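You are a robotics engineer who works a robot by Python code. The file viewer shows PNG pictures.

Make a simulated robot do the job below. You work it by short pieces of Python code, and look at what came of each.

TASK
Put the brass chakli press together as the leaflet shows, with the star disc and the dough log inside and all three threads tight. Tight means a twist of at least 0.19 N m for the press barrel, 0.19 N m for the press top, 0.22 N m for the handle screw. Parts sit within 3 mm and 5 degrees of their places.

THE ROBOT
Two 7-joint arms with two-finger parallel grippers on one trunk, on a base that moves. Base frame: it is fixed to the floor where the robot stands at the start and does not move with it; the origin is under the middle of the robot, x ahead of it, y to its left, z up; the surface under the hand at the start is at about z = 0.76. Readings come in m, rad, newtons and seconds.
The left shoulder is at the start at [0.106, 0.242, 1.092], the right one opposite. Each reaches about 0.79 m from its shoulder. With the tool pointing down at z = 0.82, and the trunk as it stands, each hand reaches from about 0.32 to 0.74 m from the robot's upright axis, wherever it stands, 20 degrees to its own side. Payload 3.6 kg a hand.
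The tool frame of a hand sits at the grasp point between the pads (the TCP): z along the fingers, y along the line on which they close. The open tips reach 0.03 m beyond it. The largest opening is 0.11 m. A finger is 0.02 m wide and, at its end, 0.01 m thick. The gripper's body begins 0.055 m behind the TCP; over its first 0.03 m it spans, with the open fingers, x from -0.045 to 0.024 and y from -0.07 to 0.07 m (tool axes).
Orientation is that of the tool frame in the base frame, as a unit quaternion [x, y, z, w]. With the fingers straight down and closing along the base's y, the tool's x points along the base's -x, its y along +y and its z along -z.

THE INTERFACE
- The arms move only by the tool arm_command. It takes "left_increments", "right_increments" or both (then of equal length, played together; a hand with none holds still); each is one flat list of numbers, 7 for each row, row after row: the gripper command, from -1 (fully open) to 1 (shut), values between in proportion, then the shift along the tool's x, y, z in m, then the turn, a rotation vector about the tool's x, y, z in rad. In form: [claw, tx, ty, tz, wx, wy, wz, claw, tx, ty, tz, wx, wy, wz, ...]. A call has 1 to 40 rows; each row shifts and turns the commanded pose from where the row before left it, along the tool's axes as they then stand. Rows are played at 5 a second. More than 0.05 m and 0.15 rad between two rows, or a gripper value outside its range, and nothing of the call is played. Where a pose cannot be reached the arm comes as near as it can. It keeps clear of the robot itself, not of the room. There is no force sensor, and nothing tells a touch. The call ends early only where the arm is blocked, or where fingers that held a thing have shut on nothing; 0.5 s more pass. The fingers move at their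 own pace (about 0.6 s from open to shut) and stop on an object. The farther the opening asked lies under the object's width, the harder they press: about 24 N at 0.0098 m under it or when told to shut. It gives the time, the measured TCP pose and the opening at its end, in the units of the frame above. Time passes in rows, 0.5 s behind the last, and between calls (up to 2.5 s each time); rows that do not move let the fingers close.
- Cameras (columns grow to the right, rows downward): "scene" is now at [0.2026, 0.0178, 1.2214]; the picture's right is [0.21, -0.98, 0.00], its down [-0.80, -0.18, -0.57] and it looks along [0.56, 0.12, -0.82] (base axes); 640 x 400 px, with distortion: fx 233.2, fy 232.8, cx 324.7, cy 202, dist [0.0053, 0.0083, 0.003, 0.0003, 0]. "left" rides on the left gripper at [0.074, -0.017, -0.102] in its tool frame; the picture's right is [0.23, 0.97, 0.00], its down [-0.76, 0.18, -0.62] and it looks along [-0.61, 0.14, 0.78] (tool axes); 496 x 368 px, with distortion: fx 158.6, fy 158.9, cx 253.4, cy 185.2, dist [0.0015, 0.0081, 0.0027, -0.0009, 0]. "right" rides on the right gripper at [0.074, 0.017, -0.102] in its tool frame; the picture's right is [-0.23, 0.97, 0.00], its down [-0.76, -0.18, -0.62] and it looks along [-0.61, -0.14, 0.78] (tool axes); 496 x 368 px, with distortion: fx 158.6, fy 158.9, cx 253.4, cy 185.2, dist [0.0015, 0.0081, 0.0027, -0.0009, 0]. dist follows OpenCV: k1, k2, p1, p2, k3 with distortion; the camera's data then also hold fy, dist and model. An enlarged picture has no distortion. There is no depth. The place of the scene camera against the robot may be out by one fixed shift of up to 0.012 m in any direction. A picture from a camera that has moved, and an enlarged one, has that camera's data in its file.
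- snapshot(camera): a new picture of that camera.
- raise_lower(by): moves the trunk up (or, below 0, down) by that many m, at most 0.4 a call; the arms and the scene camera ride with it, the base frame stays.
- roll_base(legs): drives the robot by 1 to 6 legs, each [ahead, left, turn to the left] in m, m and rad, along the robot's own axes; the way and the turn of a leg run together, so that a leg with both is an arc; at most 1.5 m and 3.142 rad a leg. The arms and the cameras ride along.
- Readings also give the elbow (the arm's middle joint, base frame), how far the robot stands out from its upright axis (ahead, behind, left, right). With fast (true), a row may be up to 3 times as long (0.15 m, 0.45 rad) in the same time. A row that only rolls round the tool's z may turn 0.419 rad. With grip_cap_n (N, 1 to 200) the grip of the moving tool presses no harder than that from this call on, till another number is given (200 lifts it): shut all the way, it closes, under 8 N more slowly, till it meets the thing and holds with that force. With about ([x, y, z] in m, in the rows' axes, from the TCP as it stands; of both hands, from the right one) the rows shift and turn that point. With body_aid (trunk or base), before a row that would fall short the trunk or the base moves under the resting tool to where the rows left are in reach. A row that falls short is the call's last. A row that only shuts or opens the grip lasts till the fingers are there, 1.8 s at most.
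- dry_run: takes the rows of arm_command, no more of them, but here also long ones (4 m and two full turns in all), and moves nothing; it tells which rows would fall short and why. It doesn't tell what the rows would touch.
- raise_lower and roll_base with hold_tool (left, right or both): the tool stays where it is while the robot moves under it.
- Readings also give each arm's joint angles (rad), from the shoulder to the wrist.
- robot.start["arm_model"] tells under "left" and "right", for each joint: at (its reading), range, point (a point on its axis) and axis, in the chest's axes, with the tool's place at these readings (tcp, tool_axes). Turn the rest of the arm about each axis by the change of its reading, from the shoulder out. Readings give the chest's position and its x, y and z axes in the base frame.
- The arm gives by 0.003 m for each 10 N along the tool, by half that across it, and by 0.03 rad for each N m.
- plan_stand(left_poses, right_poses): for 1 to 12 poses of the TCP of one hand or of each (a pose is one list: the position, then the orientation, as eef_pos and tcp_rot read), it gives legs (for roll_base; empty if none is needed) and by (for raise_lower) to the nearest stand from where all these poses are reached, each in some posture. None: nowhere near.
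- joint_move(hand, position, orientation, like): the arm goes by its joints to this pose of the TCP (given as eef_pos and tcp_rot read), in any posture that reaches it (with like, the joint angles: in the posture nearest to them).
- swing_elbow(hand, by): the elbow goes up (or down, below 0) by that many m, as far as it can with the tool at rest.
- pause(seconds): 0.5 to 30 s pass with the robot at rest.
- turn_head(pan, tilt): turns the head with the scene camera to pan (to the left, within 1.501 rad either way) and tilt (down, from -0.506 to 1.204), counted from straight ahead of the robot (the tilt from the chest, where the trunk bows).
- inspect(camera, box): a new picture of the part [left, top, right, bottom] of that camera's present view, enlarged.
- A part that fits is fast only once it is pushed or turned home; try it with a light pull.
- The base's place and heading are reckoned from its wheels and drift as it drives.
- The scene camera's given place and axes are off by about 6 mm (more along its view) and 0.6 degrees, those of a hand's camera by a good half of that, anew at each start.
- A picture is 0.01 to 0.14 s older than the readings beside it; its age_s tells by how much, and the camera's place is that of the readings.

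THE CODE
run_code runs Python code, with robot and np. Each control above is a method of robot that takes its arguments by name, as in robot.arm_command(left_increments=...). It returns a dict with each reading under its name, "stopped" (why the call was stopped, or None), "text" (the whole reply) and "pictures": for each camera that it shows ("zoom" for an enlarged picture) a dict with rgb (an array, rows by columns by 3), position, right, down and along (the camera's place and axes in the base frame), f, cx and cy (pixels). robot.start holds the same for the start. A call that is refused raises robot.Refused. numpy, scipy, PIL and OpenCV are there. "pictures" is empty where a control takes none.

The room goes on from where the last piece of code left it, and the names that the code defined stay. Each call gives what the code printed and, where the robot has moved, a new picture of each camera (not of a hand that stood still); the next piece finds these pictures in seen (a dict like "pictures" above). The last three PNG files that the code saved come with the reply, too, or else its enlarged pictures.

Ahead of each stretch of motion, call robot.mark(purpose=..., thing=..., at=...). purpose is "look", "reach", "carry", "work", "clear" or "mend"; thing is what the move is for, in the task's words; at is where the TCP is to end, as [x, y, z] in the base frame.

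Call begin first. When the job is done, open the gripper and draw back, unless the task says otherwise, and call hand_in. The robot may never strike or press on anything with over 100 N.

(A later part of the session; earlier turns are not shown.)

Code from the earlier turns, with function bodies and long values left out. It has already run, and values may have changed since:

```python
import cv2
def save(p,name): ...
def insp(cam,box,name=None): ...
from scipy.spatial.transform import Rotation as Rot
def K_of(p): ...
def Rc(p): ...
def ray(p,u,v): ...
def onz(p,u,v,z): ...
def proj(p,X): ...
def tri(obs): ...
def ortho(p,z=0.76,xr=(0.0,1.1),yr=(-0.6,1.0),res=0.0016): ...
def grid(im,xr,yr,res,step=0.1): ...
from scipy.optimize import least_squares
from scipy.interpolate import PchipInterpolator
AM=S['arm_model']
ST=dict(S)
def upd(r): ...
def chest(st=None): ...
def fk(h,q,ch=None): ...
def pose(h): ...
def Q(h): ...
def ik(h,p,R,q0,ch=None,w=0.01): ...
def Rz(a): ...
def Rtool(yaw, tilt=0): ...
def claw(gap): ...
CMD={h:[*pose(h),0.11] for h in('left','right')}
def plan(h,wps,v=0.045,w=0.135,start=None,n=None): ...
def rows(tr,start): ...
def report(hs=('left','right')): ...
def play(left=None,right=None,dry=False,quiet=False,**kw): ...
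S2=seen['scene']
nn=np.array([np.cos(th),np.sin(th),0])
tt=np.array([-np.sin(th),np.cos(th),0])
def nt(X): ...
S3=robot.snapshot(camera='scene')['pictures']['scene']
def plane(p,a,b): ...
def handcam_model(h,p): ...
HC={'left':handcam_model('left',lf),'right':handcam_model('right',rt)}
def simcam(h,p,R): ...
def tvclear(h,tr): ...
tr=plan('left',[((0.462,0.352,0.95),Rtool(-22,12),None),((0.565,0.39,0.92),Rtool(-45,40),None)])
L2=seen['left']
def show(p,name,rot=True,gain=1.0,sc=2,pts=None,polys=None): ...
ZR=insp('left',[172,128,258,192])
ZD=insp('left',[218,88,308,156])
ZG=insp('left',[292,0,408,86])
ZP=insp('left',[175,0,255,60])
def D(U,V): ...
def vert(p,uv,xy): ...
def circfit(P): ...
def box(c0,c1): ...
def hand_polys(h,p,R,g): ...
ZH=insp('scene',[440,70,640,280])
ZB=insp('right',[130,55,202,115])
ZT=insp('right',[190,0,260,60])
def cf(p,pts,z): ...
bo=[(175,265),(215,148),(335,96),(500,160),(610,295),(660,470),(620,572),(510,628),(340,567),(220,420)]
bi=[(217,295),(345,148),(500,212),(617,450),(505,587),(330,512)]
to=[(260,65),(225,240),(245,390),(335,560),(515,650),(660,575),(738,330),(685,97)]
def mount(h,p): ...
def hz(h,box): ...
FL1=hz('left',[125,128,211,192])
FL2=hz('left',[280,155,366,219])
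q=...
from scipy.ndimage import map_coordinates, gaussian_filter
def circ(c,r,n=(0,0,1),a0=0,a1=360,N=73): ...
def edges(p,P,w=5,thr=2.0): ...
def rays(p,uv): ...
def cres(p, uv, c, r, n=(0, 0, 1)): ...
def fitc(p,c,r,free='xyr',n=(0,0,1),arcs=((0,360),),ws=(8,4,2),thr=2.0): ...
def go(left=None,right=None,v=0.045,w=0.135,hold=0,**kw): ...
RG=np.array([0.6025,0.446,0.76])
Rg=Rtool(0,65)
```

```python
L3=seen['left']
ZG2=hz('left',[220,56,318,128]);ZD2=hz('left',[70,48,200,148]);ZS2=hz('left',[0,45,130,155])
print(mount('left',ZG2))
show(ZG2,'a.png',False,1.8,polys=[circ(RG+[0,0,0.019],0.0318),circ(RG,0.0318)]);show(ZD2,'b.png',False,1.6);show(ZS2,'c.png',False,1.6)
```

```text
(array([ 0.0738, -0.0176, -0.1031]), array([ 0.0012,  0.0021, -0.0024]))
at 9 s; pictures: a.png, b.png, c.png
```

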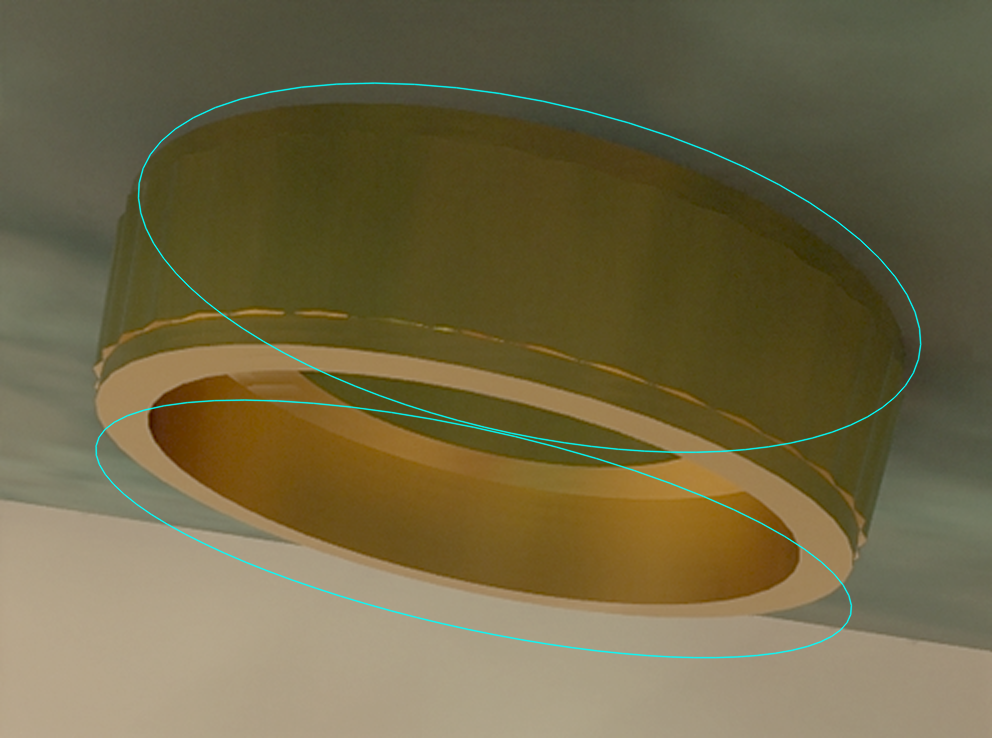

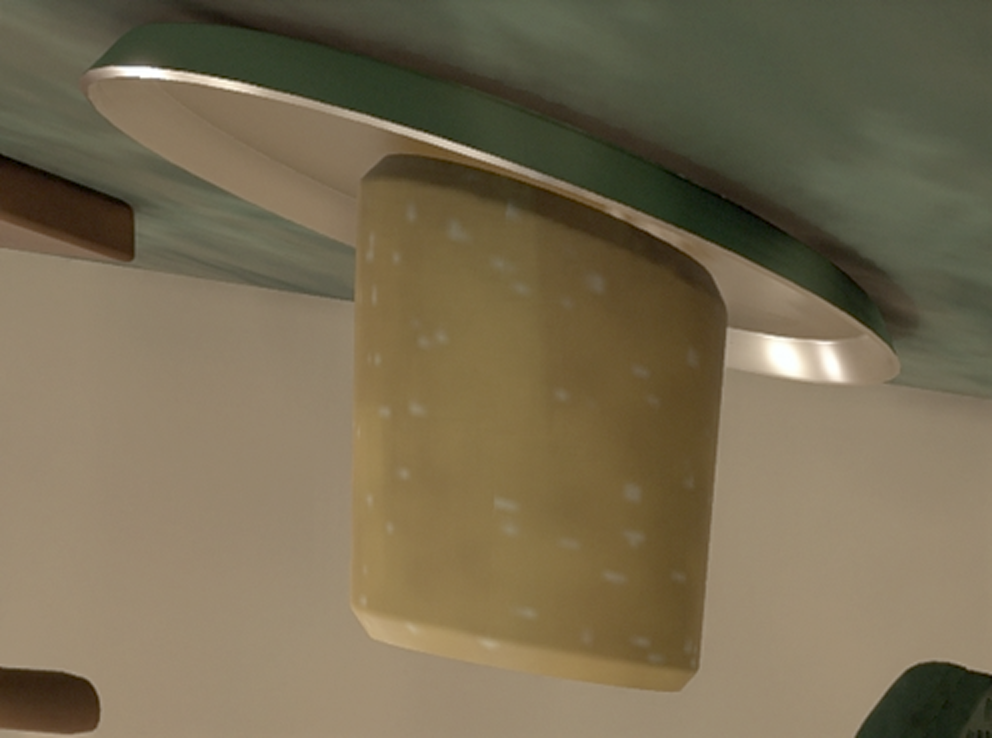

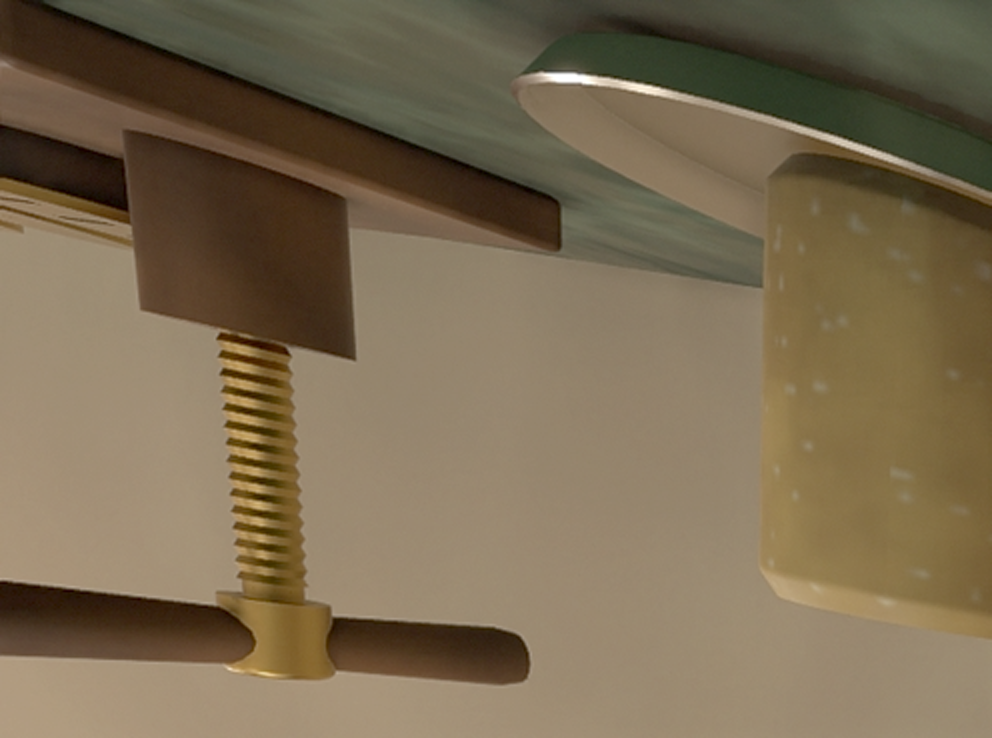

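```python
def multi(obs,c,r,free='xyzr'):
    x=np.r_[c,r].astype(float);ix=['xyzr'.index(k) for k in free]
    def f(y):
        z=x.copy();z[ix]=y;return np.concatenate([cres(p,uv,z[:3],z[3]) for p,uv in obs])*1000
    s=least_squares(f,x[ix],loss='soft_l1',f_scale=0.3,x_scale=0.001);x[ix]=s.x;return x,np.sqrt((s.fun**2).mean())
DD=lambda L:np.array([D(*u) for u in L])
f1=fitc(ZG,[0.6023,0.446,0.779],0.0276);print(f1['txt'])
uv2=DD([(149,418),(190,382),(290,369),(450,390),(620,440),(750,495),(799,550),(760,590),(660,604),(480,580),(320,530),(200,470)])
print(multi([(ZG,f1['uv']),(ZG2,uv2)],[0.603,0.446,0.776],0.028))
f0=fitc(ZG,[0.6026,0.4462,0.779],0.0316);print(f0['txt'])
uv0=DD([(96,405),(150,360),(260,344),(450,367),(640,420),(790,490),(853,560),(810,603),(700,617),(480,589),(300,538),(150,463)])
print(multi([(ZG,f0['uv']),(ZG2,uv0)],[0.603,0.446,0.776],0.032))
x,_=multi([(ZG2,uv0)],[0.603,0.446,0.776],0.0325,'xyz');print(x,_)
print('bottom',multi([(ZG2,DD([(170,140),(250,110),(350,101),(520,120),(700,175),(830,250)]))],[x[0],x[1],0.76],0.0325,'z'))
print('ledge',multi([(ZG2,DD([(235,380),(330,435),(480,480),(650,499),(735,493)]))],[x[0],x[1],0.765],0.0283,'z'))
print('screw head top',tri([(ZR,*D(503,641)),(ZS2,*D(280,673))]),'socket',tri([(ZR,*D(560,353)),(ZS2,*D(253,340))]))
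print('bar end',tri([(ZR,*D(675,650)),(ZS2,*D(522,657))]),'rack corner',tri([(ZR,*D(781,185)),(ZS2,*D(560,200))]))
print('dough top',multi([(ZD,DD([(325,615),(410,571),(530,595),(580,650),(490,694),(380,672)])),(ZD2,DD([(372,639),(450,657),(550,675),(640,689),(682,690)]))],[0.669,0.312,0.829],0.02))
```

```text
c [0.6028 0.4463 0.779 ] r 0.02785 inl 110/110 rms 0.032
(array([0.6064, 0.4458, 0.7745, 0.0286]), np.float64(0.17434027990998108))
c [0.6028 0.4463 0.779 ] r 0.03213 inl 115/115 rms 0.057
(array([0.6063, 0.4458, 0.7746, 0.0329]), np.float64(0.1626537080496966))
[0.6079 0.4462 0.7741 0.0325] 0.28949647021057323
bottom (array([0.6079, 0.4462, 0.7591, 0.0325]), np.float64(0.18580207408775196))
ledge (array([0.6079, 0.4462, 0.7644, 0.0283]), np.float64(0.1562519524152889))
screw head top (array([0.737 , 0.1414, 0.8752]), [np.float64(0.0007539132627101475), np.float64(0.0007539132627102277)]) socket (array([0.7363, 0.1418, 0.8051]), [np.float64(0.0007744635019251423), np.float64(0.0007744635019251433)])
bar end (array([0.7741, 0.159 , 0.8674]), [np.float64(0.0008482924476980516), np.float64(0.0008482924476980704)]) rack corner (array([0.7538, 0.1861, 0.7604]), [np.float64(0.0009428346378879243), np.float64(0.0009428346378879621)])
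dough top (array([0.6703, 0.3117, 0.829 , 0.0206]), np.float64(0.21894163828046628))
at 9 s; pictures: none, as the robot has not moved
```

```python
RG=np.array([0.6063,0.4458,0.76])
def Rup(yaw,tilt): return Rtool(yaw,tilt)@Rz(180)
N=13;u=np.arange(1,N+1)/N;s=u*u*(3-2*u)
zz=PchipInterpolator([0,0.3,0.55,0.8,1],[0.835,0.856,0.858,0.838,0.818])(u)
tr=[(np.array([0.58+0.008*a,0.4458,z]),Rg@Rz(180*b),0.09) for a,b,z in zip(u,s,zz)]
print([round(min(P[:,2].min() for P in hand_polys('left',p,R,g)),3) for p,R,g in tr])
d=play(left=tr,dry=True)
if 'every row' in d['text']:
    robot.mark(purpose="reach",thing="press base ring",at=list(tr[-1][0]))
    r=play(left=tr,fast=True)
```

```text
[np.float64(0.792), np.float64(0.8), np.float64(0.804), np.float64(0.804), np.float64(0.797), np.float64(0.794), np.float64(0.795), np.float64(0.796), np.float64(0.797), np.float64(0.799), np.float64(0.802), np.float64(0.802), np.float64(0.796)]
13 rows; every row is in reach
left pos [0.5881 0.4455 0.8174] err mm [ 0.1 -0.3 -0.6] rot err [ 0.0032  0.0028 -0.0051] gap 0.0911 q [ 1.096  1.368 -1.382  1.812 -0.094 -0.511 -1.281] elbow [0.1756, 0.5414, 1.034]
at 12 s; pictures: scene, left
```

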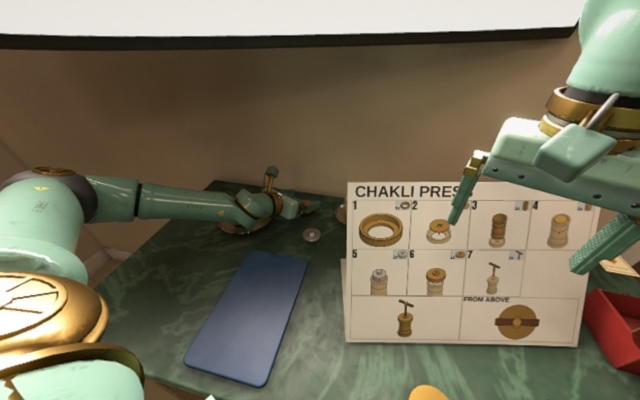

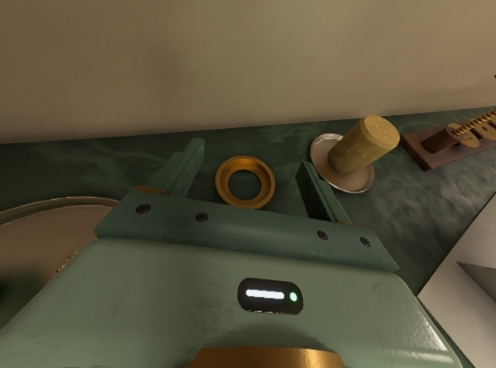

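```python
L4=seen['left']
ZG3=hz('left',[205,150,287,212]);ZD3=hz('left',[300,108,412,196]);ZS3=hz('left',[392,100,496,178])
print(mount('left',ZG3))
g1=fitc(ZG3,[0.6063,0.4458,0.7746],0.0286,ws=(12,5,2));g0=fitc(ZG3,g1['c'],0.033,ws=(4,2));print(g1['txt'],g0['txt'])
print(multi([(ZG,f1['uv']),(ZG2,uv2),(ZG3,g1['uv'])],[0.603,0.446,0.776],0.028))
show(ZG3,'a.png',False,1.6,polys=[circ(g1['c'],g1['r']),circ(g0['c'],g0['r'])])
show(ZD3,'b.png',False,1.6,polys=[circ([0.6703,0.3117,0.829],0.0206)]);show(ZS3,'c.png',False,1.6,pts=[[0.7363,0.1418,0.8051]])
```

```text
(array([ 0.0745, -0.0177, -0.1032]), array([ 0.001 ,  0.0012, -0.0006]))
c [0.6052 0.4454 0.7746] r 0.02916 inl 24/24 rms 0.119 c [0.6058 0.4456 0.7746] r 0.03283 inl 25/26 rms 0.129
(array([0.6058, 0.4459, 0.775 , 0.0285]), np.float64(0.4774224362484459))
at 12 s; pictures: a.png, b.png, c.png
```

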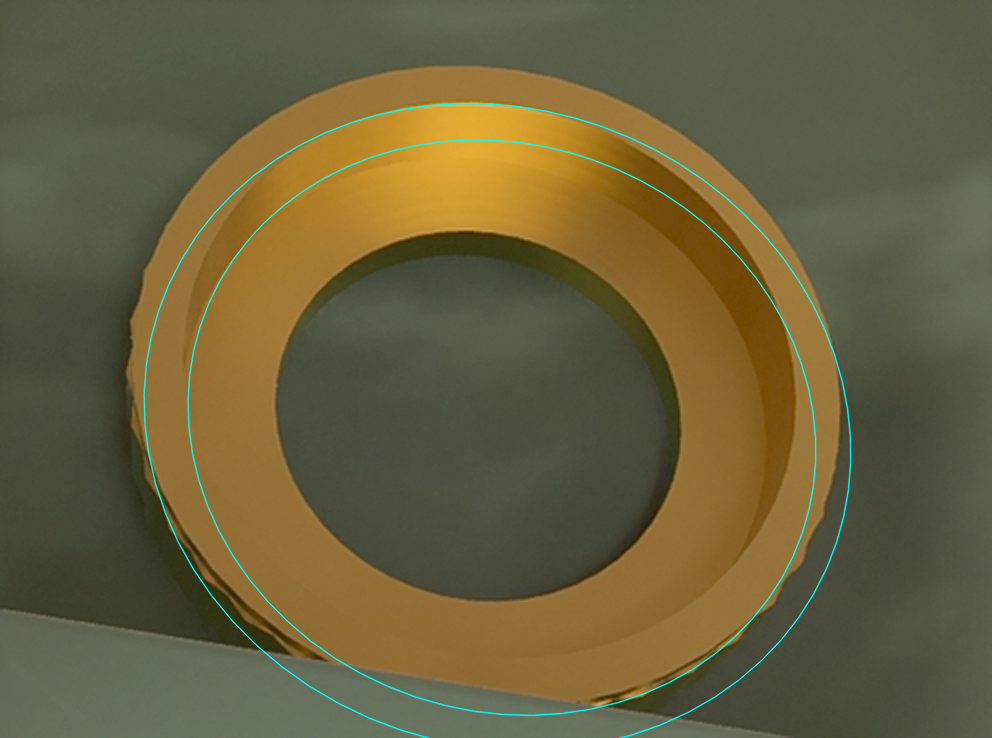

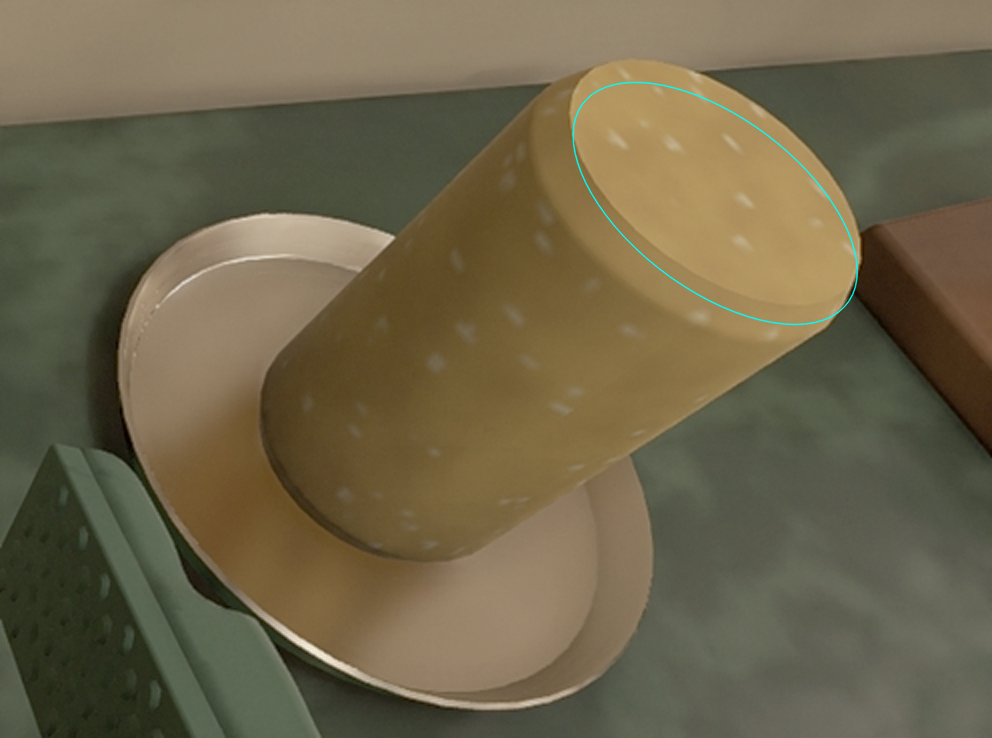

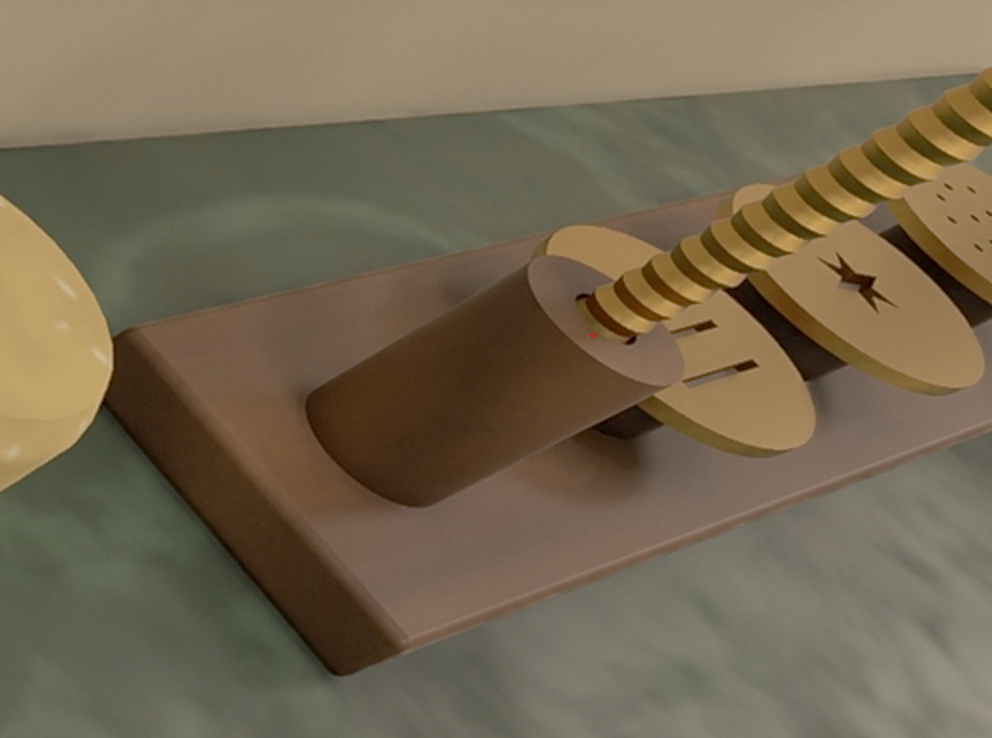

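```python
def orth(M): u,_,v=np.linalg.svd(M);return u@v
def nomM(sg):
    r=np.array([0.2274*sg,0.9738,0]);a=np.array([-0.6073,0.142*sg,0.7816]);return np.array([0.074,-0.0173*sg,-0.1021]),orth(np.array([r,np.cross(a,r),a]).T)
NOM={'left':nomM(1),'right':nomM(-1)}
CAL={'left':np.zeros(6),'right':np.zeros(6)}
RV=lambda v:cv2.Rodrigues(np.array(v,float))[0]
def toolpose(p):
    if 'T' not in p:
        t,C=NOM[p['hand']];R=orth(Rc(p))@C.T;a=p['position']-R@t
        p['T']=((a+p['tp'])/2,orth(R+p['tR']))
    return p['T']
def cal(p,m=None,d=None,tool=False):
    h=p['hand'];m=CAL[h] if m is None else m;a,R=toolpose(p)
    if d is not None: a=a+d[:3];R=RV(d[3:])@R
    if tool: a,R=np.zeros(3),np.eye(3)
    t,C=NOM[h];C=R@RV(m[3:])@C
    return dict(p,position=a+R@(t+m[:3]),right=C[:,0],down=C[:,1],along=C[:,2])
def pres(p,uv,X):
    r=rays(p,[uv])[0];d=X-p['position'];e=d-r*(d@r);return e
def lres(p,uv,X,dr):
    R=rays(p,uv);m=np.cross(R,dr);m/=np.linalg.norm(m,axis=1)[:,None];return m@(np.array(X)-p['position'])
def bundle(h,circles,points,fing,verbose=True):
    # circles: name->(init xyzr,[(pic,uv)]); points: name->(init,[(pic,uv)]); fing: [(pic,uv,point,dir)] in tool axes
    key=lambda p:tuple(p['tp'])
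    views=sorted({key(p) for _,o in list(circles.values())+list(points.values()) for p,_ in o});nv=len(views)
    x0=np.r_[CAL[h],np.zeros(6*nv),np.concatenate([c for c,_ in list(circles.values())+list(points.values())])]
    def f(x,parts=False):
        m=x[:6];out={'prior':np.r_[m[:3]/0.003,m[3:]/0.005],'views':(x[6:6+6*nv].reshape(-1,6)/np.r_[[0.0004]*3,[0.0015]*3]).ravel()}
        cm=lambda p:cal(p,m,x[6+6*views.index(key(p)):][:6]);i=6+6*nv
        for n,(c,o) in circles.items():
            out[n]=np.concatenate([cres(cm(p),uv,x[i:i+3],x[i+3])/0.00012*np.sqrt(min(1,12/len(uv))) for p,uv in o]);i+=4
        for n,(c,o) in points.items():
            out[n]=np.concatenate([pres(cm(p),uv,x[i:i+3])/0.0005 for p,uv in o]);i+=3
        out['fing']=np.concatenate([lres(cal(p,m,tool=True),uv,X,dr)/0.0004 for p,uv,X,dr in fing])
        return out if parts else np.concatenate(list(out.values()))
    s=least_squares(f,x0,x_scale=0.001,loss='soft_l1',f_scale=2);sd=np.sqrt(np.diag(np.linalg.inv(s.jac.T@s.jac)));x=s.x;res={};i=6+6*nv
    if verbose: print('mount',x[:6]*1000,'sd',sd[:6]*1000,{k:round(float(np.sqrt((v**2).mean())),2) for k,v in f(x,True).items()})
    for n,(c,o) in list(circles.items())+list(points.items()):
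        res[n]=x[i:i+len(c)]
        if verbose: print(n,res[n]*1000,'sd',(sd[i:i+len(c)]*1000).round(2))
        i+=len(c)
    return x[:6],res
g0=fitc(ZG3,[0.6098,0.4455,0.7746],0.033,ws=(6,3,2),arcs=((-130,120),));g1=fitc(ZG3,g0['c'],0.0286,ws=(4,2),arcs=((-100,80),));print(g0['txt'],g1['txt'])
h3=fitc(ZG3,[*cf(ZG3,[(275,400),(460,231),(680,430),(490,601)],0.765)[0],0.765],0.02,ws=(4,2));h1=fitc(ZG,[0.6059,0.4458,0.765],0.0198,ws=(4,2));print(h3['txt'],h1['txt'])
LC={'ringI':([0.606,0.446,0.775,0.0286],[(ZG,f1['uv']),(ZG2,uv2),(ZG3,g1['uv'])]),
    'ringO':([0.606,0.446,0.775,0.033],[(ZG,f0['uv']),(ZG2,uv0),(ZG3,g0['uv'])]),
    'ringH':([0.606,0.446,0.765,0.02],[(ZG,h1['uv']),(ZG2,DD([(310,380),(400,432),(500,458),(600,467),(670,460)])),(ZG3,h3['uv'])]),
    'dough':([0.67,0.312,0.829,0.0206],[(ZD,DD([(325,615),(410,571),(530,595),(580,650),(490,694),(380,672)])),(ZD2,DD([(372,639),(450,657),(550,675),(640,689),(682,690)])),(ZD3,DD([(570,115),(630,60),(760,107),(861,245),(800,305),(700,275),(620,212)]))])}
LP={'corner':([0.754,0.186,0.76],[(ZR,D(781,185)),(ZS2,D(560,200))]),
    'corner2':([0.69,0.153,0.76],[(ZR,D(490,75)),(ZS3,D(338,677))]),
    'socket':([0.736,0.142,0.805],[(ZR,D(560,353)),(ZS2,D(253,340)),(ZS3,D(606,319))]),
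    'head':([0.736,0.142,0.875],[(ZR,D(503,641)),(ZS2,D(280,673))]),
    'barend':([0.774,0.159,0.867],[(ZR,D(675,650)),(ZS2,D(522,657))]),
    'star':([0.8,0.01,0.787],[(ZR,D(432,425)),(ZS3,D(857,282))])}
ex,ey,ez=np.eye(3);g=0.055
LF=[(FL1,DD([(785,130),(785,310)]),[0,-g,0.03],ex),(FL1,DD([(745,99),(772,104)]),[0.01,0,0.03],ey),(FL1,DD([(772,352),(577,676)]),[-0.01,-g,0],ez),
    (FL2,DD([(354,108),(278,254)]),[0,g,0.03],ex),(FL2,DD([(377,93),(398,98)]),[0.01,0,0.03],ey),(FL2,DD([(280,302),(450,715)]),[-0.01,g,0],ez)]
CAL['left'],res=bundle('left',LC,LP,LF)
```

```text
c [0.6097 0.4471 0.7746] r 0.03312 inl 77/77 rms 0.056 c [0.6098 0.4471 0.7746] r 0.02869 inl 60/60 rms 0.025
c [0.6095 0.4471 0.765 ] r 0.01991 inl 120/120 rms 0.025 c [0.606  0.4459 0.765 ] r 0.01980 inl 120/120 rms 0.022
mount [-0.1354  0.5854  0.0545  1.1376 -5.5065 -0.9247] sd [0.3039 0.2864 0.45   1.2924 1.6059 1.6424] {'prior': 0.47, 'views': 1.26, 'ringI': 0.52, 'ringO': 0.33, 'ringH': 0.3, 'dough': 1.18, 'corner': 0.4, 'corner2': 0.02, 'socket': 0.32, 'head': 0.33, 'barend': 0.13, 'star': 0.18, 'fing': 0.82}
ringI [608.4451 446.2606 774.9753  28.4805] sd [0.59 0.28 0.55 0.13]
ringO [608.3519 446.2557 775.0935  32.8589] sd [0.59 0.28 0.55 0.15]
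ringH [608.1561 446.2765 765.4829  19.7531] sd [0.59 0.29 0.59 0.1 ]
dough [670.341  313.4922 830.6693  20.5639] sd [0.85 0.71 0.42 0.12]
corner [751.7448 189.0683 763.8604] sd [2.22 2.12 1.1 ]
corner2 [688.6488 159.7381 764.9131] sd [3.35 5.37 3.11]
socket [734.6233 145.0363 807.8602] sd [1.81 2.29 0.83]
head [734.4191 145.0917 877.4365] sd [2.03 2.41 0.61]
barend [770.4622 163.0895 869.9876] sd [2.29 2.29 0.62]
star [800.7627  13.9546 789.8063] sd [6.23 9.36 3.19]
at 12 s; pictures: none, as the robot has not moved
```

```python
x,_=multi([(cal(ZG3),g0['uv'])],[0.609,0.447,0.775],0.0329,'xyz');print(x)
pg=np.array([x[0]-0.019,x[1],0.7838])
def grip(h,g,n=1,**kw):
    return play(**{h:[(CMD[h][0],CMD[h][1],g)]*n},**kw)
robot.mark(purpose="reach",thing="press base ring",at=list(pg))
tr=plan('left',[(pg,None,0.084)],v=0.02)
r=play(left=tr+[tr[-1]]+[(pg,tr[-1][1],0.0)])
```

```text
[0.6085 0.4464 0.7745 0.0329]
left pos [0.5896 0.446  0.7818] err mm [ 0.1375 -0.4131 -2.    ] rot err [0.0023 0.0028 0.0038] gap 0.0655 q [ 1.002  1.299 -1.349  1.724 -0.25  -0.511 -1.155] elbow [0.1885, 0.5352, 1.0158]
at 14 s; pictures: scene, left
```

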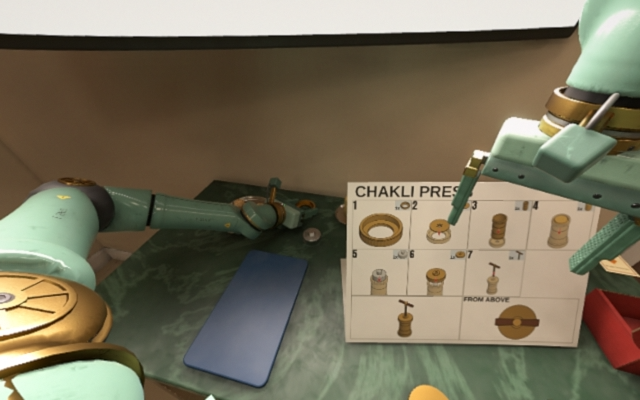

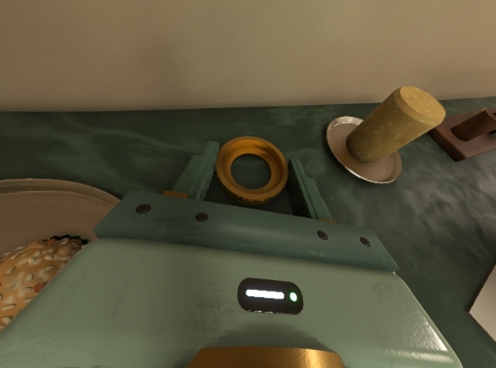

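```python
ZG4=hz('left',[195,126,310,211]);ZD4=hz('left',[315,80,455,190])
c4=cal(ZG4)
k0=fitc(c4,[0.6085,0.4464,0.7748],0.0329,ws=(8,4,2),arcs=((-75,75),(100,260)));k1=fitc(c4,k0['c'],0.0285,ws=(4,2),arcs=((-100,100),));k2=fitc(c4,k0['c']-[0,0,0.0097],0.0198,ws=(5,2))
print(k0['txt'],k1['txt'],k2['txt'],toolpose(ZG4)[0],sep='\n')
show(c4,'a.png',False,1.6,polys=[circ(k['c'],k['r']) for k in(k0,k1,k2)]+hand_polys('left',*toolpose(ZG4),0.0655)[1:3])
# collision model
LB=np.array([0.359,0.1357,0.76]);LT=np.array([0.5033,0.2386,1.011]);LD=np.array([0.59,-0.807,0]);LD/=np.linalg.norm(LD)
def rectd(X,o,a,b):
    X=np.atleast_2d(X)-o;s=np.clip(X@a/(a@a),0,1);t=np.clip(X@b/(b@b),0,1);return np.linalg.norm(X-np.outer(s,a)-np.outer(t,b),axis=1)
def obst(X):
    return dict(leaf=np.minimum(rectd(X,LB,LT-LB,LD*0.43),rectd(X,LT+LD*0.1,np.array([0.01,0.01,-0.25]),LD*0.23)),
      tv=rectd(X,np.array([0.885,0.01,1.2]),np.array([-0.9,0.88,0]),np.array([-0.06,-0.06,0.7])),wall=0.825-np.atleast_2d(X)@nn)
def spheres(h,q,ch=None):
    p,R,J=fk(h,q,ch);sg=-1 if h=='left' else 1
    C=[J[1]+(J[3]-J[1])*s for s in np.linspace(0,1,6)]+[J[4]+(J[5]-J[4])*s for s in np.linspace(-0.2,1,9)]+[J[6]]
    r=[0.055]*6+[0.04]*8+[0.05]+[0.038]
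    for x,rr in[((0,0.045,-0.08),0.034),((0,-0.045,-0.08),0.034),((-0.02,0,-0.085),0.03),((0.081,0.019*sg,-0.111),0.02)]: C.append(p+R@np.array(x));r.append(rr)
    return np.array(C),np.array(r)
def clear(h,q,ch=None):
    C,r=spheres(h,q,ch);return {k:round(float((v-r).min()),3) for k,v in obst(C).items()}
def chest_at(x,y,hd,dz=0):
    cp,cR=chest();b=ST['robot x, y, heading'];M=Rz(hd-np.degrees(b[2]))
    return M@(cp-[b[0],b[1],0])+[x,y,dz],M@cR
rng=np.random.default_rng(0)
def sols(h,p,R,ch=None,n=40):
    lo,hi=np.array(AM[h]['range']).T;out=[]
    for i in range(n):
        q,e=ik(h,np.array(p),R,rng.uniform(lo,hi) if i else Q(h),ch,w=0.001)
        if e<0.004: out.append(q)
    return out
for st in[(0.03,0.03,40),(0.05,0.02,40),(0.06,0.0,45)]:
    ch=chest_at(*st);print(st,'shoulder',fk('right',Q('right'),ch)[2][1])
    ss=sols('right',(0.802,0.012,0.81),Rtool(-63),ch,25)
    ss.sort(key=lambda q:-clear('right',q,ch)['leaf'])
    for q in ss[:5]: print(q,clear('right',q,ch),fk('right',q,ch)[2][3])
```

```text
c [0.6085 0.4461 0.7748] r 0.03275 inl 95/95 rms 0.060
c [0.6084 0.4461 0.7748] r 0.02842 inl 66/66 rms 0.042
c [0.6083 0.4462 0.7651] r 0.01970 inl 120/120 rms 0.033
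[0.5901 0.4461 0.7823]
(0.03, 0.03, 40) shoulder [ 0.2634 -0.0823  1.09  ]
[ 2.0907  0.2951  2.5656  1.0039 -2.2428 -1.1195  1.2887] {'leaf': 0.027, 'tv': 0.134, 'wall': 0.007} [0.5527 0.0242 1.1465]
[ 1.9713  0.165   2.2565  1.0037 -1.7793 -1.2847  1.1897] {'leaf': 0.021, 'tv': 0.138, 'wall': 0.007} [0.5422 0.0578 1.1191]
[ 1.9471  0.1466  2.2023  1.0037 -1.7024 -1.3194  1.1831] {'leaf': 0.019, 'tv': 0.14, 'wall': 0.007} [0.5404 0.0624 1.1131]
[-0.9818  2.395   0.3088  1.004  -0.9678  1.1388 -1.864 ] {'leaf': 0.012, 'tv': 0.156, 'wall': 0.007} [ 0.5721 -0.0899  1.1435]
[ 1.8596  0.0941  2.0179  1.0044  0.8621  1.446  -2.7904] {'leaf': 0.009, 'tv': 0.149, 'wall': 0.007} [0.5345 0.0749 1.0911]
(0.05, 0.02, 40) shoulder [ 0.2834 -0.0923  1.09  ]
[-0.8955  2.4588  0.1554  1.1408  2.8623 -1.0184  1.8726] {'leaf': 0.021, 'tv': 0.148, 'wall': 0.007} [ 0.5873 -0.0881  1.1663]
[-1.0053  2.2585  0.5895  1.1412 -1.3497  1.217  -1.6752] {'leaf': 0.007, 'tv': 0.158, 'wall': 0.007} [ 0.5909 -0.1342  1.1337]
[-1.006   2.2582  0.591   1.1409  2.4616 -1.2173  2.1373] {'leaf': 0.007, 'tv': 0.158, 'wall': 0.007} [ 0.5909 -0.1342  1.1335]
[ 1.9715  0.9846 -2.1869  1.1417 -1.6658  1.3879 -1.6636] {'leaf': -0.005, 'tv': 0.158, 'wall': 0.007} [ 0.59   -0.1559  1.1034]
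[ 1.9535  0.991  -2.1524  1.1414  2.2496 -1.4029  2.2759] {'leaf': -0.007, 'tv': 0.158, 'wall': 0.007} [ 0.5898 -0.1572  1.1006]
(0.06, 0.0, 45) shoulder [ 0.3023 -0.0915  1.09  ]
[-0.7888  2.4062  0.0156  1.2672  2.8622 -0.9261  1.8658] {'leaf': 0.027, 'tv': 0.141, 'wall': 0.007} [ 0.6013 -0.0865  1.1838]
[-0.7904  2.3754  0.0612  1.2672  2.7984 -0.9471  1.9111] {'leaf': 0.026, 'tv': 0.143, 'wall': 0.007} [ 0.6023 -0.0942  1.1806]
[-0.8261  2.2385  0.2886  1.2675 -1.1699  1.0682 -1.6231] {'leaf': 0.017, 'tv': 0.153, 'wall': 0.007} [ 0.6054 -0.1262  1.1615]
[-0.8455  2.2034  0.3574  1.2675 -1.2512  1.1064 -1.6047] {'leaf': 0.015, 'tv': 0.156, 'wall': 0.007} [ 0.6059 -0.1339  1.1551]
[ 1.7561 -0.0132  1.7922  1.2672 -1.1048 -1.6011  1.1067] {'leaf': -0.001, 'tv': 0.153, 'wall': 0.007} [0.5386 0.1128 1.0652]
at 14 s; pictures: a.png
```

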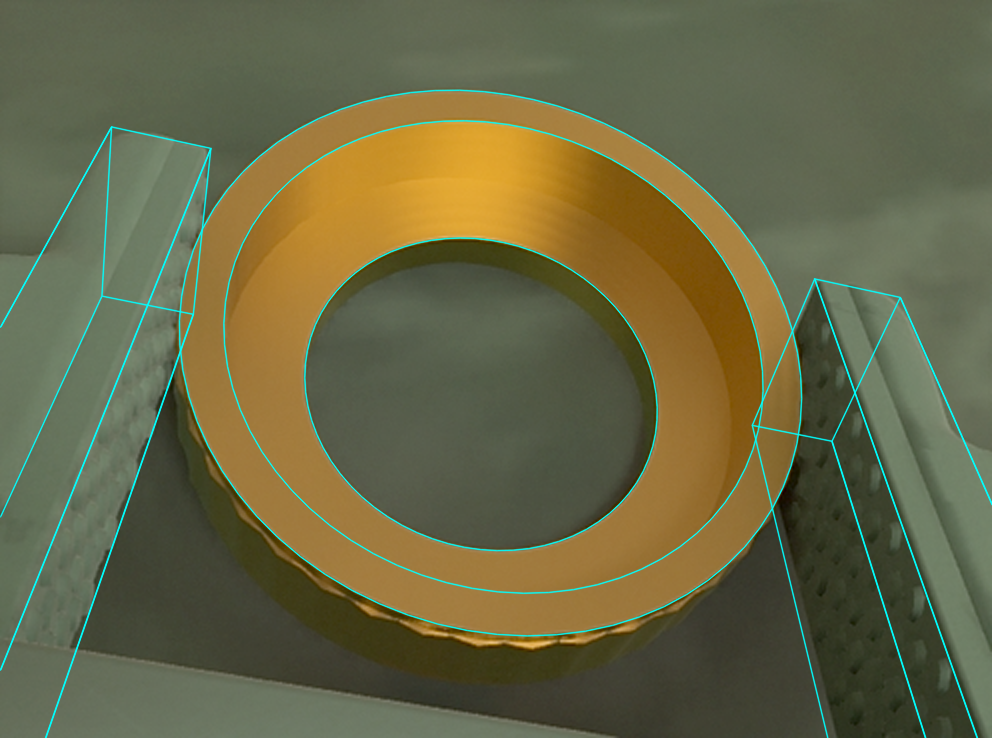

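```python
a,R=toolpose(ZG4);RINGT=R.T@(k1['c']-a);RINGN=R.T@ez;print(RINGT,RINGN)
for z in(0.6,0.9,1.2,1.5,1.7):
    r=robot.plan_stand(right_poses=[[1.5,-0.242,z,0,1,0,0]]);print(z,r['text'])
r=robot.plan_stand(right_poses=[[0.802,0.012,0.81,*Rot.from_matrix(Rtool(-63)).as_quat()],[0.65,0.02,1.09,*Rot.from_matrix(Rtool(-63)).as_quat()]]);print(r['text'])
for X in[(0.6,-0.242,1.4),(0.66,-0.242,1.2),(0.68,-0.242,1.1),(0.68,-0.242,1.3),(0.72,-0.242,0.9),(0.76,-0.242,0.8)]:
    print(X);play(right=plan('right',[(X,None,None)]),dry=True)
```

```text
[0.001  0.0001 0.0198] [ 0.905  -0.0029 -0.4254]
0.6 legs: [[0.9, -0.75, 0.0], [0.0, 0.0, 1.571]]
by: -0.2
0.9 legs: [[0.825, -0.6, 0.0], [0.0, 0.0, 1.047]]
by: -0.1
1.2 legs: [[0.825, -0.6, 0.0], [0.0, 0.0, 1.571]]
by: 0.2
1.5 legs: [[0.825, -0.6, 0.0], [0.0, 0.0, 1.571]]
by: 0.5
1.7 legs: None
by: None
legs: [[0.15, 0.0, 0.0], [0.0, 0.0, 0.524]]
by: 0.0
(0.6, -0.242, 1.4)
11 rows; right hand would fall short: row 5, 6, 7, 8, 9, 10, 11 (row 5: joint 7 at its end (1 is at the shoulder); short by 0.043 m and 0.0 rad; the last pose is in reach with the trunk moved by 0.3 m; with body_aid the robot looks for a place from which the rows are in reach)
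(0.66, -0.242, 1.2)
9 rows; right hand would fall short: row 5, 6, 7, 8, 9 (row 5: joint 7 at its end (1 is at the shoulder); short by 0.034 m and 0.0 rad; no clear posture reaches the last pose from here; it does with the base 0.1 m ahead and 0.0 to the left; it does with the tool turned by [0.0, -0.524, 0.0] rad about the base axes; with body_aid the robot looks for a place from which the rows are in reach)
(0.68, -0.242, 1.1)
9 rows; right hand would fall short: row 5, 6, 7, 8, 9 (row 5: joint 7 at its end (1 is at the shoulder); short by 0.008 m and 0.0 rad; no clear posture reaches the last pose from here; it does with the base 0.1 m ahead and 0.0 to the left; it does with the tool turned by [0.0, -0.262, 0.0] rad about the base axes; with body_aid the robot looks for a place from which the rows are in reach)
(0.68, -0.242, 1.3)
10 rows; right hand would fall short: row 4, 5, 6, 7, 8, 9, 10 (row 4: joint 7 at its end (1 is at the shoulder); short by 0.009 m and 0.0 rad; no clear posture reaches the last pose from here; it does with the base 0.1 m ahead and 0.0 to the left and the trunk moved by 0.3; with body_aid the robot looks for a place from which the rows are in reach)
(0.72, -0.242, 0.9)
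10 rows; right hand would fall short: row 7, 8, 9, 10 (row 7: joint 7 at its end (1 is at the shoulder); short by 0.022 m and 0.0 rad; the last pose is in reach with the trunk moved by -0.05 m; with body_aid the robot looks for a place from which the rows are in reach)
(0.76, -0.242, 0.8)
12 rows; right hand would fall short: row 8, 9, 10, 11, 12 (row 8: joint 7 at its end (1 is at the shoulder); short by 0.022 m and 0.0 rad; the last pose is in reach with the trunk moved by -0.15 m; with body_aid the robot looks for a place from which the rows are in reach)
at 14 s; pictures: scene
```

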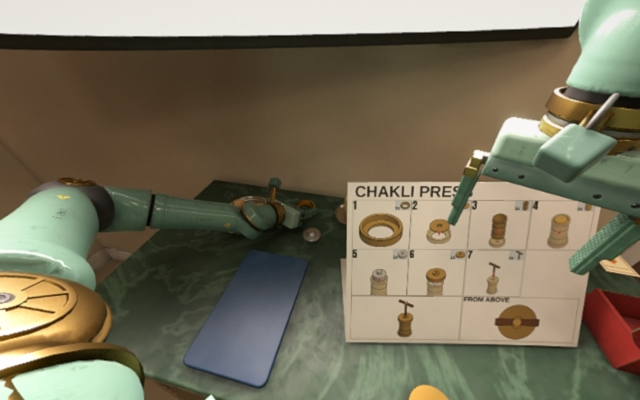

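```python
for p,L in((S2,[(312,297),(360,292),(415,286.5)]),(ZH,[D(128,425),D(350,424.5),D(545,424)])):
    print([onz(p,*uv,1.01) for uv in L])
print('BR',onz(S3,577,347,0.76),onz(S3,346,342,0.76),'strut',onz(L2,163,93,0.763),onz(L2,170,146,0.763))
print('table back',[nt(onz(L4,*uv,0.76)) for uv in[(0,145),(250,124),(480,108)]])
def chest_at(x,y,hd,dz=0):
    pit=max(0,0.243-0.97*dz);M=Rz(hd)
    return M@np.array([0.36*np.sin(pit),0.005,1.096+dz])+[x,y,0],M@Rot.from_euler('y',pit).as_matrix()
from scipy.optimize import minimize
STAR=np.array([0.802,0.012,0.787])
def best(h,nmax,dz,hdmax,tiltmax,seedq):
    lo,hi=np.array(AM[h]['range']).T
    def un(x):
        B=x[7]*nn+x[8]*tt;return x[:7],chest_at(B[0],B[1],np.degrees(x[9]),dz),Rtool(-63,np.degrees(x[10]))
    def eq(x):
        q,ch,R=un(x);a,b,_=fk(h,q,ch);return np.r_[a-(STAR-0.026*R[:,2]),(R.T@b[:,2])[:2]]
    def cl(x):
        q,ch,R=un(x);C,r=spheres(h,q,ch);return (obst(C)['leaf']-r)[:16]-x[11]
    s=minimize(lambda x:-x[11],np.r_[seedq,nmax,0,0.6,0,0],method='SLSQP',bounds=list(zip(lo+0.08,hi-0.08))+[(0,nmax),(-0.6,0.3),(-0.3,np.radians(hdmax)),(-np.radians(tiltmax),np.radians(tiltmax)),(-1,1)],constraints=[dict(type='eq',fun=eq),dict(type='ineq',fun=cl)])
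    x=s.x;q,ch,R=un(x);print(h,nmax,dz,hdmax,tiltmax,'clear %.3f'%x[11],'base',(x[7]*nn+x[8]*tt)[:2],'hd %.0f tilt %.0f'%(np.degrees(x[9]),np.degrees(x[10])),q[:6].round(2),s.success)
for nmax in(0.04,0.09,0.13):
  for dz in(0,0.1,0.2):
    best('right',nmax,dz,55,0,[2,0.7,-2.2,1.1,-1.6,1.4,0]);best('right',nmax,dz,75,20,[2,0.7,-2.2,1.1,-1.6,1.4,0])
```

```text
[array([0.505, 0.236, 1.01 ]), array([0.5577, 0.1675, 1.01  ]), array([0.6219, 0.0838, 1.01  ])]
[array([0.5051, 0.2402, 1.01  ]), array([0.5696, 0.156 , 1.01  ]), array([0.6264, 0.082 , 1.01  ])]
BR [ 0.6251 -0.2045  0.76  ] [0.3679 0.1364 0.76  ] strut [0.5537 0.1766 0.763 ] [ 0.6834 -0.0483  0.763 ]
table back [array([0.83  , 0.3763, 0.76  ]), array([0.8327, 0.1267, 0.76  ]), array([ 0.8165, -0.5025,  0.76  ])]
right 0.04 0 55 0 clear 0.023 base [ 0.1694 -0.2864] hd 55 tilt -0 [ 2.11  0.63 -2.49  1.25 -1.35  1.17] True
right 0.04 0 75 20 clear 0.031 base [ 0.201  -0.3584] hd 75 tilt 17 [ 2.14  0.89 -2.49  1.32 -1.76  1.52] True
right 0.04 0.1 55 0 clear 0.027 base [ 0.1217 -0.1777] hd 55 tilt -0 [ 1.75  0.74 -2.49  1.01 -1.24  1.01] True
right 0.04 0.1 75 20 clear 0.041 base [ 0.1551 -0.2538] hd 75 tilt 19 [ 1.78  0.99 -2.49  1.21 -1.72  1.25] True
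right 0.04 0.2 55 0 clear 0.014 base [ 0.0897 -0.1048] hd 55 tilt -0 [ 1.15  0.54 -2.49  0.19 -0.73  1.12] False
right 0.04 0.2 75 20 clear 0.045 base [ 0.0828 -0.0891] hd 75 tilt 11 [ 1.25  1.09 -2.49  0.83 -1.08  0.8 ] True
right 0.09 0 55 0 clear 0.036 base [ 0.2318 -0.3041] hd 55 tilt -0 [ 2.16  0.58 -2.49  1.43 -1.4   1.1 ] True
right 0.09 0 75 20 clear 0.048 base [ 0.252  -0.3502] hd 75 tilt 20 [ 2.17  0.87 -2.49  1.51 -1.81  1.56] True
right 0.09 0.1 55 0 clear 0.039 base [ 0.1952 -0.2208] hd 55 tilt -0 [ 1.81  0.67 -2.49  1.26 -1.38  0.94] True
right 0.09 0.1 75 20 clear 0.055 base [ 0.2151 -0.2661] hd 75 tilt 20 [ 1.82  0.95 -2.49  1.39 -1.82  1.29] True
right 0.09 0.2 55 0 clear 0.038 base [ 0.1317 -0.076 ] hd 55 tilt -0 [ 1.36  0.74 -2.49  0.81 -0.98  0.81] True
right 0.09 0.2 75 20 clear 0.058 base [ 0.1398 -0.0947] hd 75 tilt 20 [ 1.37  1.1  -2.49  1.17 -1.66  0.89] True
right 0.13 0 55 0 clear 0.047 base [ 0.2758 -0.3048] hd 55 tilt -0 [ 2.19  0.55 -2.49  1.58 -1.45  1.06] True
right 0.13 0 75 20 clear 0.063 base [ 0.2925 -0.3429] hd 75 tilt 20 [ 2.2   0.86 -2.49  1.65 -1.83  1.55] True
right 0.13 0.1 55 0 clear 0.049 base [ 0.2445 -0.2335] hd 55 tilt -0 [ 1.84  0.64 -2.49  1.41 -1.5   0.9 ] True
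right 0.13 0.1 75 20 clear 0.065 base [ 0.2598 -0.2685] hd 75 tilt 20 [ 1.84  0.92 -2.49  1.53 -1.87  1.3 ] True
right 0.13 0.2 55 0 clear 0.047 base [ 0.1934 -0.1173] hd 55 tilt -0 [ 1.44  0.72 -2.49  1.09 -1.26  0.72] True
right 0.13 0.2 75 20 clear 0.066 base [ 0.2032 -0.1394] hd 75 tilt 20 [ 1.43  1.02 -2.49  1.33 -1.82  0.96] True
at 14 s; pictures: none, as the robot has not moved
```

```python
W=np.array([0.32,0.30,0.765]);RL=Rup(-38,65)
def ringTCP(c,R): return np.array(c)-R@RINGT
pl=ringTCP(W+[0,0,0.05],RL)
trl=plan('left',[((0.575,0.44,0.835),Rup(-2,65),None),((0.45,0.37,0.85),Rup(-20,65),None),(pl,RL,None)],v=0.04)
trr=plan('right',[((0.62,-0.04,1.085),Rtool(-55),0.085)],n=len(trl))
def sim(h,tr,q=None,ch=None,every=3):
    q=Q(h) if q is None else q
    for i,(p,R,g) in enumerate(tr):
        c=ch[i] if isinstance(ch,list) else ch
        q,e=ik(h,p,R,q,c)
        if i%every==every-1 or i==len(tr)-1 or e>0.003: print(h,p.round(3),q.round(2),'e%.3f'%e,fk(h,q,c)[2][3].round(2),clear(h,q,c))
    return q
ql=sim('left',trl);qr=sim('right',trr)
play(left=trl,right=trr,dry=True)
chs=[chest_at(0,-0.005,0,z) for z in np.linspace(0.02,0.17,6)]+[chest_at(0.12*s,-0.05*s,55*s,0.17) for s in np.linspace(0.1,1,12)]
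ql=sim('left',[trl[-1]]*18,ql,chs);qr=sim('right',[trr[-1]]*18,qr,chs)
t3=plan('right',[((0.77,-0.04,1.07),Rtool(-63),0.075),((0.795,-0.025,0.97),None,None),((0.802,0.012,0.87),None,None),((0.802,0.012,0.815),None,None)],start=trr[-1])
q3=sim('right',t3,qr,chs[-1],1)
```

```text
left [0.543 0.422 0.844] [ 1.07  1.52 -1.38  1.99 -0.2  -0.42 -1.26] e0.000 [0.14 0.55 1.06] {'leaf': 0.155, 'tv': 0.135, 'wall': 0.162}
left [0.426 0.359 0.849] [ 1.1   1.77 -1.63  2.32 -0.93 -0.38 -0.78] e0.000 [0.08 0.55 1.11] {'leaf': 0.148, 'tv': 0.141, 'wall': 0.274}
left [0.321 0.317 0.827] [ 0.94  1.87 -1.81  2.43 -1.66 -0.53 -0.32] e0.000 [0.06 0.55 1.13] {'leaf': 0.196, 'tv': 0.149, 'wall': 0.368}
left [0.306 0.311 0.822] [ 0.9   1.87 -1.84  2.43 -1.73 -0.56 -0.29] e0.000 [0.06 0.55 1.14] {'leaf': 0.204, 'tv': 0.148, 'wall': 0.381}
right [ 0.516 -0.014  1.07 ] [ 2.32  0.18 -1.74  1.39 -1.7   1.95 -2.33] e0.000 [ 0.38 -0.27  1.24] {'leaf': 0.139, 'tv': 0.207, 'wall': 0.295}
right [ 0.566 -0.026  1.077] [ 2.31  0.12 -1.8   1.14 -1.72  2.01 -2.22] e0.000 [ 0.39 -0.25  1.23] {'leaf': 0.125, 'tv': 0.175, 'wall': 0.245}
right [ 0.613 -0.038  1.084] [ 2.28  0.   -1.88  0.8  -1.74  2.09 -2.19] e0.000 [ 0.39 -0.21  1.22] {'leaf': 0.122, 'tv': 0.15, 'wall': 0.201}
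right [ 0.62  -0.04   1.085] [ 2.28 -0.02 -1.89  0.73 -1.75  2.11 -2.19] e0.000 [ 0.39 -0.21  1.22] {'leaf': 0.122, 'tv': 0.146, 'wall': 0.195}
10 rows; every row is in reach
left [0.306 0.311 0.822] [ 0.86  1.57 -1.94  2.16 -1.6  -0.68 -0.35] e0.000 [0.09 0.55 1.14] {'leaf': 0.204, 'tv': 0.122, 'wall': 0.381}
left [0.306 0.311 0.822] [ 0.74  1.26 -1.98  1.79 -1.56 -0.83 -0.21] e0.000 [0.11 0.53 1.16] {'leaf': 0.204, 'tv': 0.117, 'wall': 0.381}
left [0.306 0.311 0.822] [ 0.93  1.11 -2.04  1.74 -1.81 -0.62 -0.12] e0.000 [0.06 0.52 1.15] {'leaf': 0.204, 'tv': 0.161, 'wall': 0.381}
left [0.306 0.311 0.822] [ 1.12  0.9  -2.19  1.63 -2.02 -0.57  0.11] e0.000 [0.03 0.5  1.14] {'leaf': 0.204, 'tv': 0.197, 'wall': 0.381}
left [0.306 0.311 0.822] [ 1.26  0.65 -2.33  1.49 -2.17 -0.64  0.37] e0.000 [0.02 0.46 1.15] {'leaf': 0.204, 'tv': 0.228, 'wall': 0.381}
left [0.306 0.311 0.822] [ 1.32  0.39 -2.44  1.3  -2.26 -0.79  0.62] e0.000 [0.02 0.41 1.15] {'leaf': 0.204, 'tv': 0.257, 'wall': 0.381}
right [ 0.62  -0.04   1.085] [ 2.03 -0.05 -1.9   0.66 -1.76  1.95 -2.15] e0.000 [ 0.38 -0.2   1.25] {'leaf': 0.122, 'tv': 0.146, 'wall': 0.195}
right [ 0.62  -0.04   1.085] [ 1.7  -0.25 -1.95  0.2  -1.77  1.86 -2.34] e0.016 [ 0.34 -0.14  1.27] {'leaf': 0.123, 'tv': 0.149, 'wall': 0.198}
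right [ 0.62  -0.04   1.085] [ 1.84  0.45 -1.88  1.26 -1.85  1.7  -1.69] e0.000 [ 0.44 -0.27  1.31] {'leaf': 0.122, 'tv': 0.146, 'wall': 0.195}
right [ 0.62  -0.04   1.085] [ 1.92  0.87 -1.92  1.7  -1.93  1.7  -1.42] e0.000 [ 0.51 -0.3   1.31] {'leaf': 0.122, 'tv': 0.146, 'wall': 0.195}
right [ 0.62  -0.04   1.085] [ 2.01  1.26 -1.96  2.03 -2.05  1.79 -1.27] e0.000 [ 0.56 -0.32  1.3 ] {'leaf': 0.122, 'tv': 0.146, 'wall': 0.195}
right [ 0.62  -0.04   1.085] [ 2.07  1.68 -1.92  2.3  -2.23  2.02 -1.26] e0.000 [ 0.6  -0.33  1.25] {'leaf': 0.122, 'tv': 0.146, 'wall': 0.195}
right [ 0.647 -0.04   1.085] [ 2.06  1.66 -1.92  2.2  -2.23  2.01 -1.33] e0.000 [ 0.6  -0.32  1.25] {'leaf': 0.12, 'tv': 0.128, 'wall': 0.17}
right [ 0.697 -0.04   1.083] [ 2.05  1.62 -1.93  2.01 -2.22  1.98 -1.42] e0.000 [ 0.61 -0.31  1.26] {'leaf': 0.122, 'tv': 0.095, 'wall': 0.125}
right [ 0.736 -0.04   1.079] [ 2.04  1.57 -1.95  1.85 -2.19  1.93 -1.48] e0.000 [ 0.61 -0.3   1.26] {'leaf': 0.115, 'tv': 0.071, 'wall': 0.088}
right [ 0.764 -0.04   1.073] [ 2.02  1.53 -1.96  1.72 -2.16  1.88 -1.5 ] e0.000 [ 0.62 -0.29  1.27] {'leaf': 0.108, 'tv': 0.057, 'wall': 0.063}
right [ 0.778 -0.039  1.057] [ 1.98  1.5  -1.98  1.65 -2.11  1.8  -1.5 ] e0.000 [ 0.62 -0.28  1.27] {'leaf': 0.093, 'tv': 0.053, 'wall': 0.049}
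right [ 0.789 -0.033  1.016] [ 1.88  1.44 -2.02  1.57 -2.02  1.62 -1.44] e0.000 [ 0.63 -0.27  1.27] {'leaf': 0.055, 'tv': 0.047, 'wall': 0.037}
right [ 0.795 -0.025  0.972] [ 1.75  1.37 -2.04  1.49 -1.93  1.44 -1.39] e0.000 [ 0.64 -0.25  1.26] {'leaf': 0.02, 'tv': 0.046, 'wall': 0.028}
right [ 0.799 -0.011  0.935] [ 1.64  1.29 -2.03  1.4  -1.85  1.31 -1.36] e0.000 [ 0.65 -0.22  1.25] {'leaf': 0.013, 'tv': 0.056, 'wall': 0.019}
right [0.801 0.006 0.899] [ 1.53  1.18 -2.02  1.29 -1.78  1.2  -1.34] e0.000 [ 0.65 -0.19  1.24] {'leaf': 0.029, 'tv': 0.077, 'wall': 0.01}
right [0.802 0.012 0.862] [ 1.42  1.11 -2.    1.18 -1.71  1.11 -1.34] e0.000 [ 0.65 -0.17  1.22] {'leaf': 0.029, 'tv': 0.108, 'wall': 0.007}
right [0.802 0.012 0.831] [ 1.33  1.05 -1.98  1.08 -1.65  1.04 -1.37] e0.000 [ 0.65 -0.16  1.2 ] {'leaf': 0.028, 'tv': 0.135, 'wall': 0.007}
right [0.802 0.012 0.815] [ 1.28  1.01 -1.96  1.02 -1.62  1.01 -1.39] e0.000 [ 0.64 -0.15  1.19] {'leaf': 0.027, 'tv': 0.145, 'wall': 0.007}
at 14 s; pictures: scene
```

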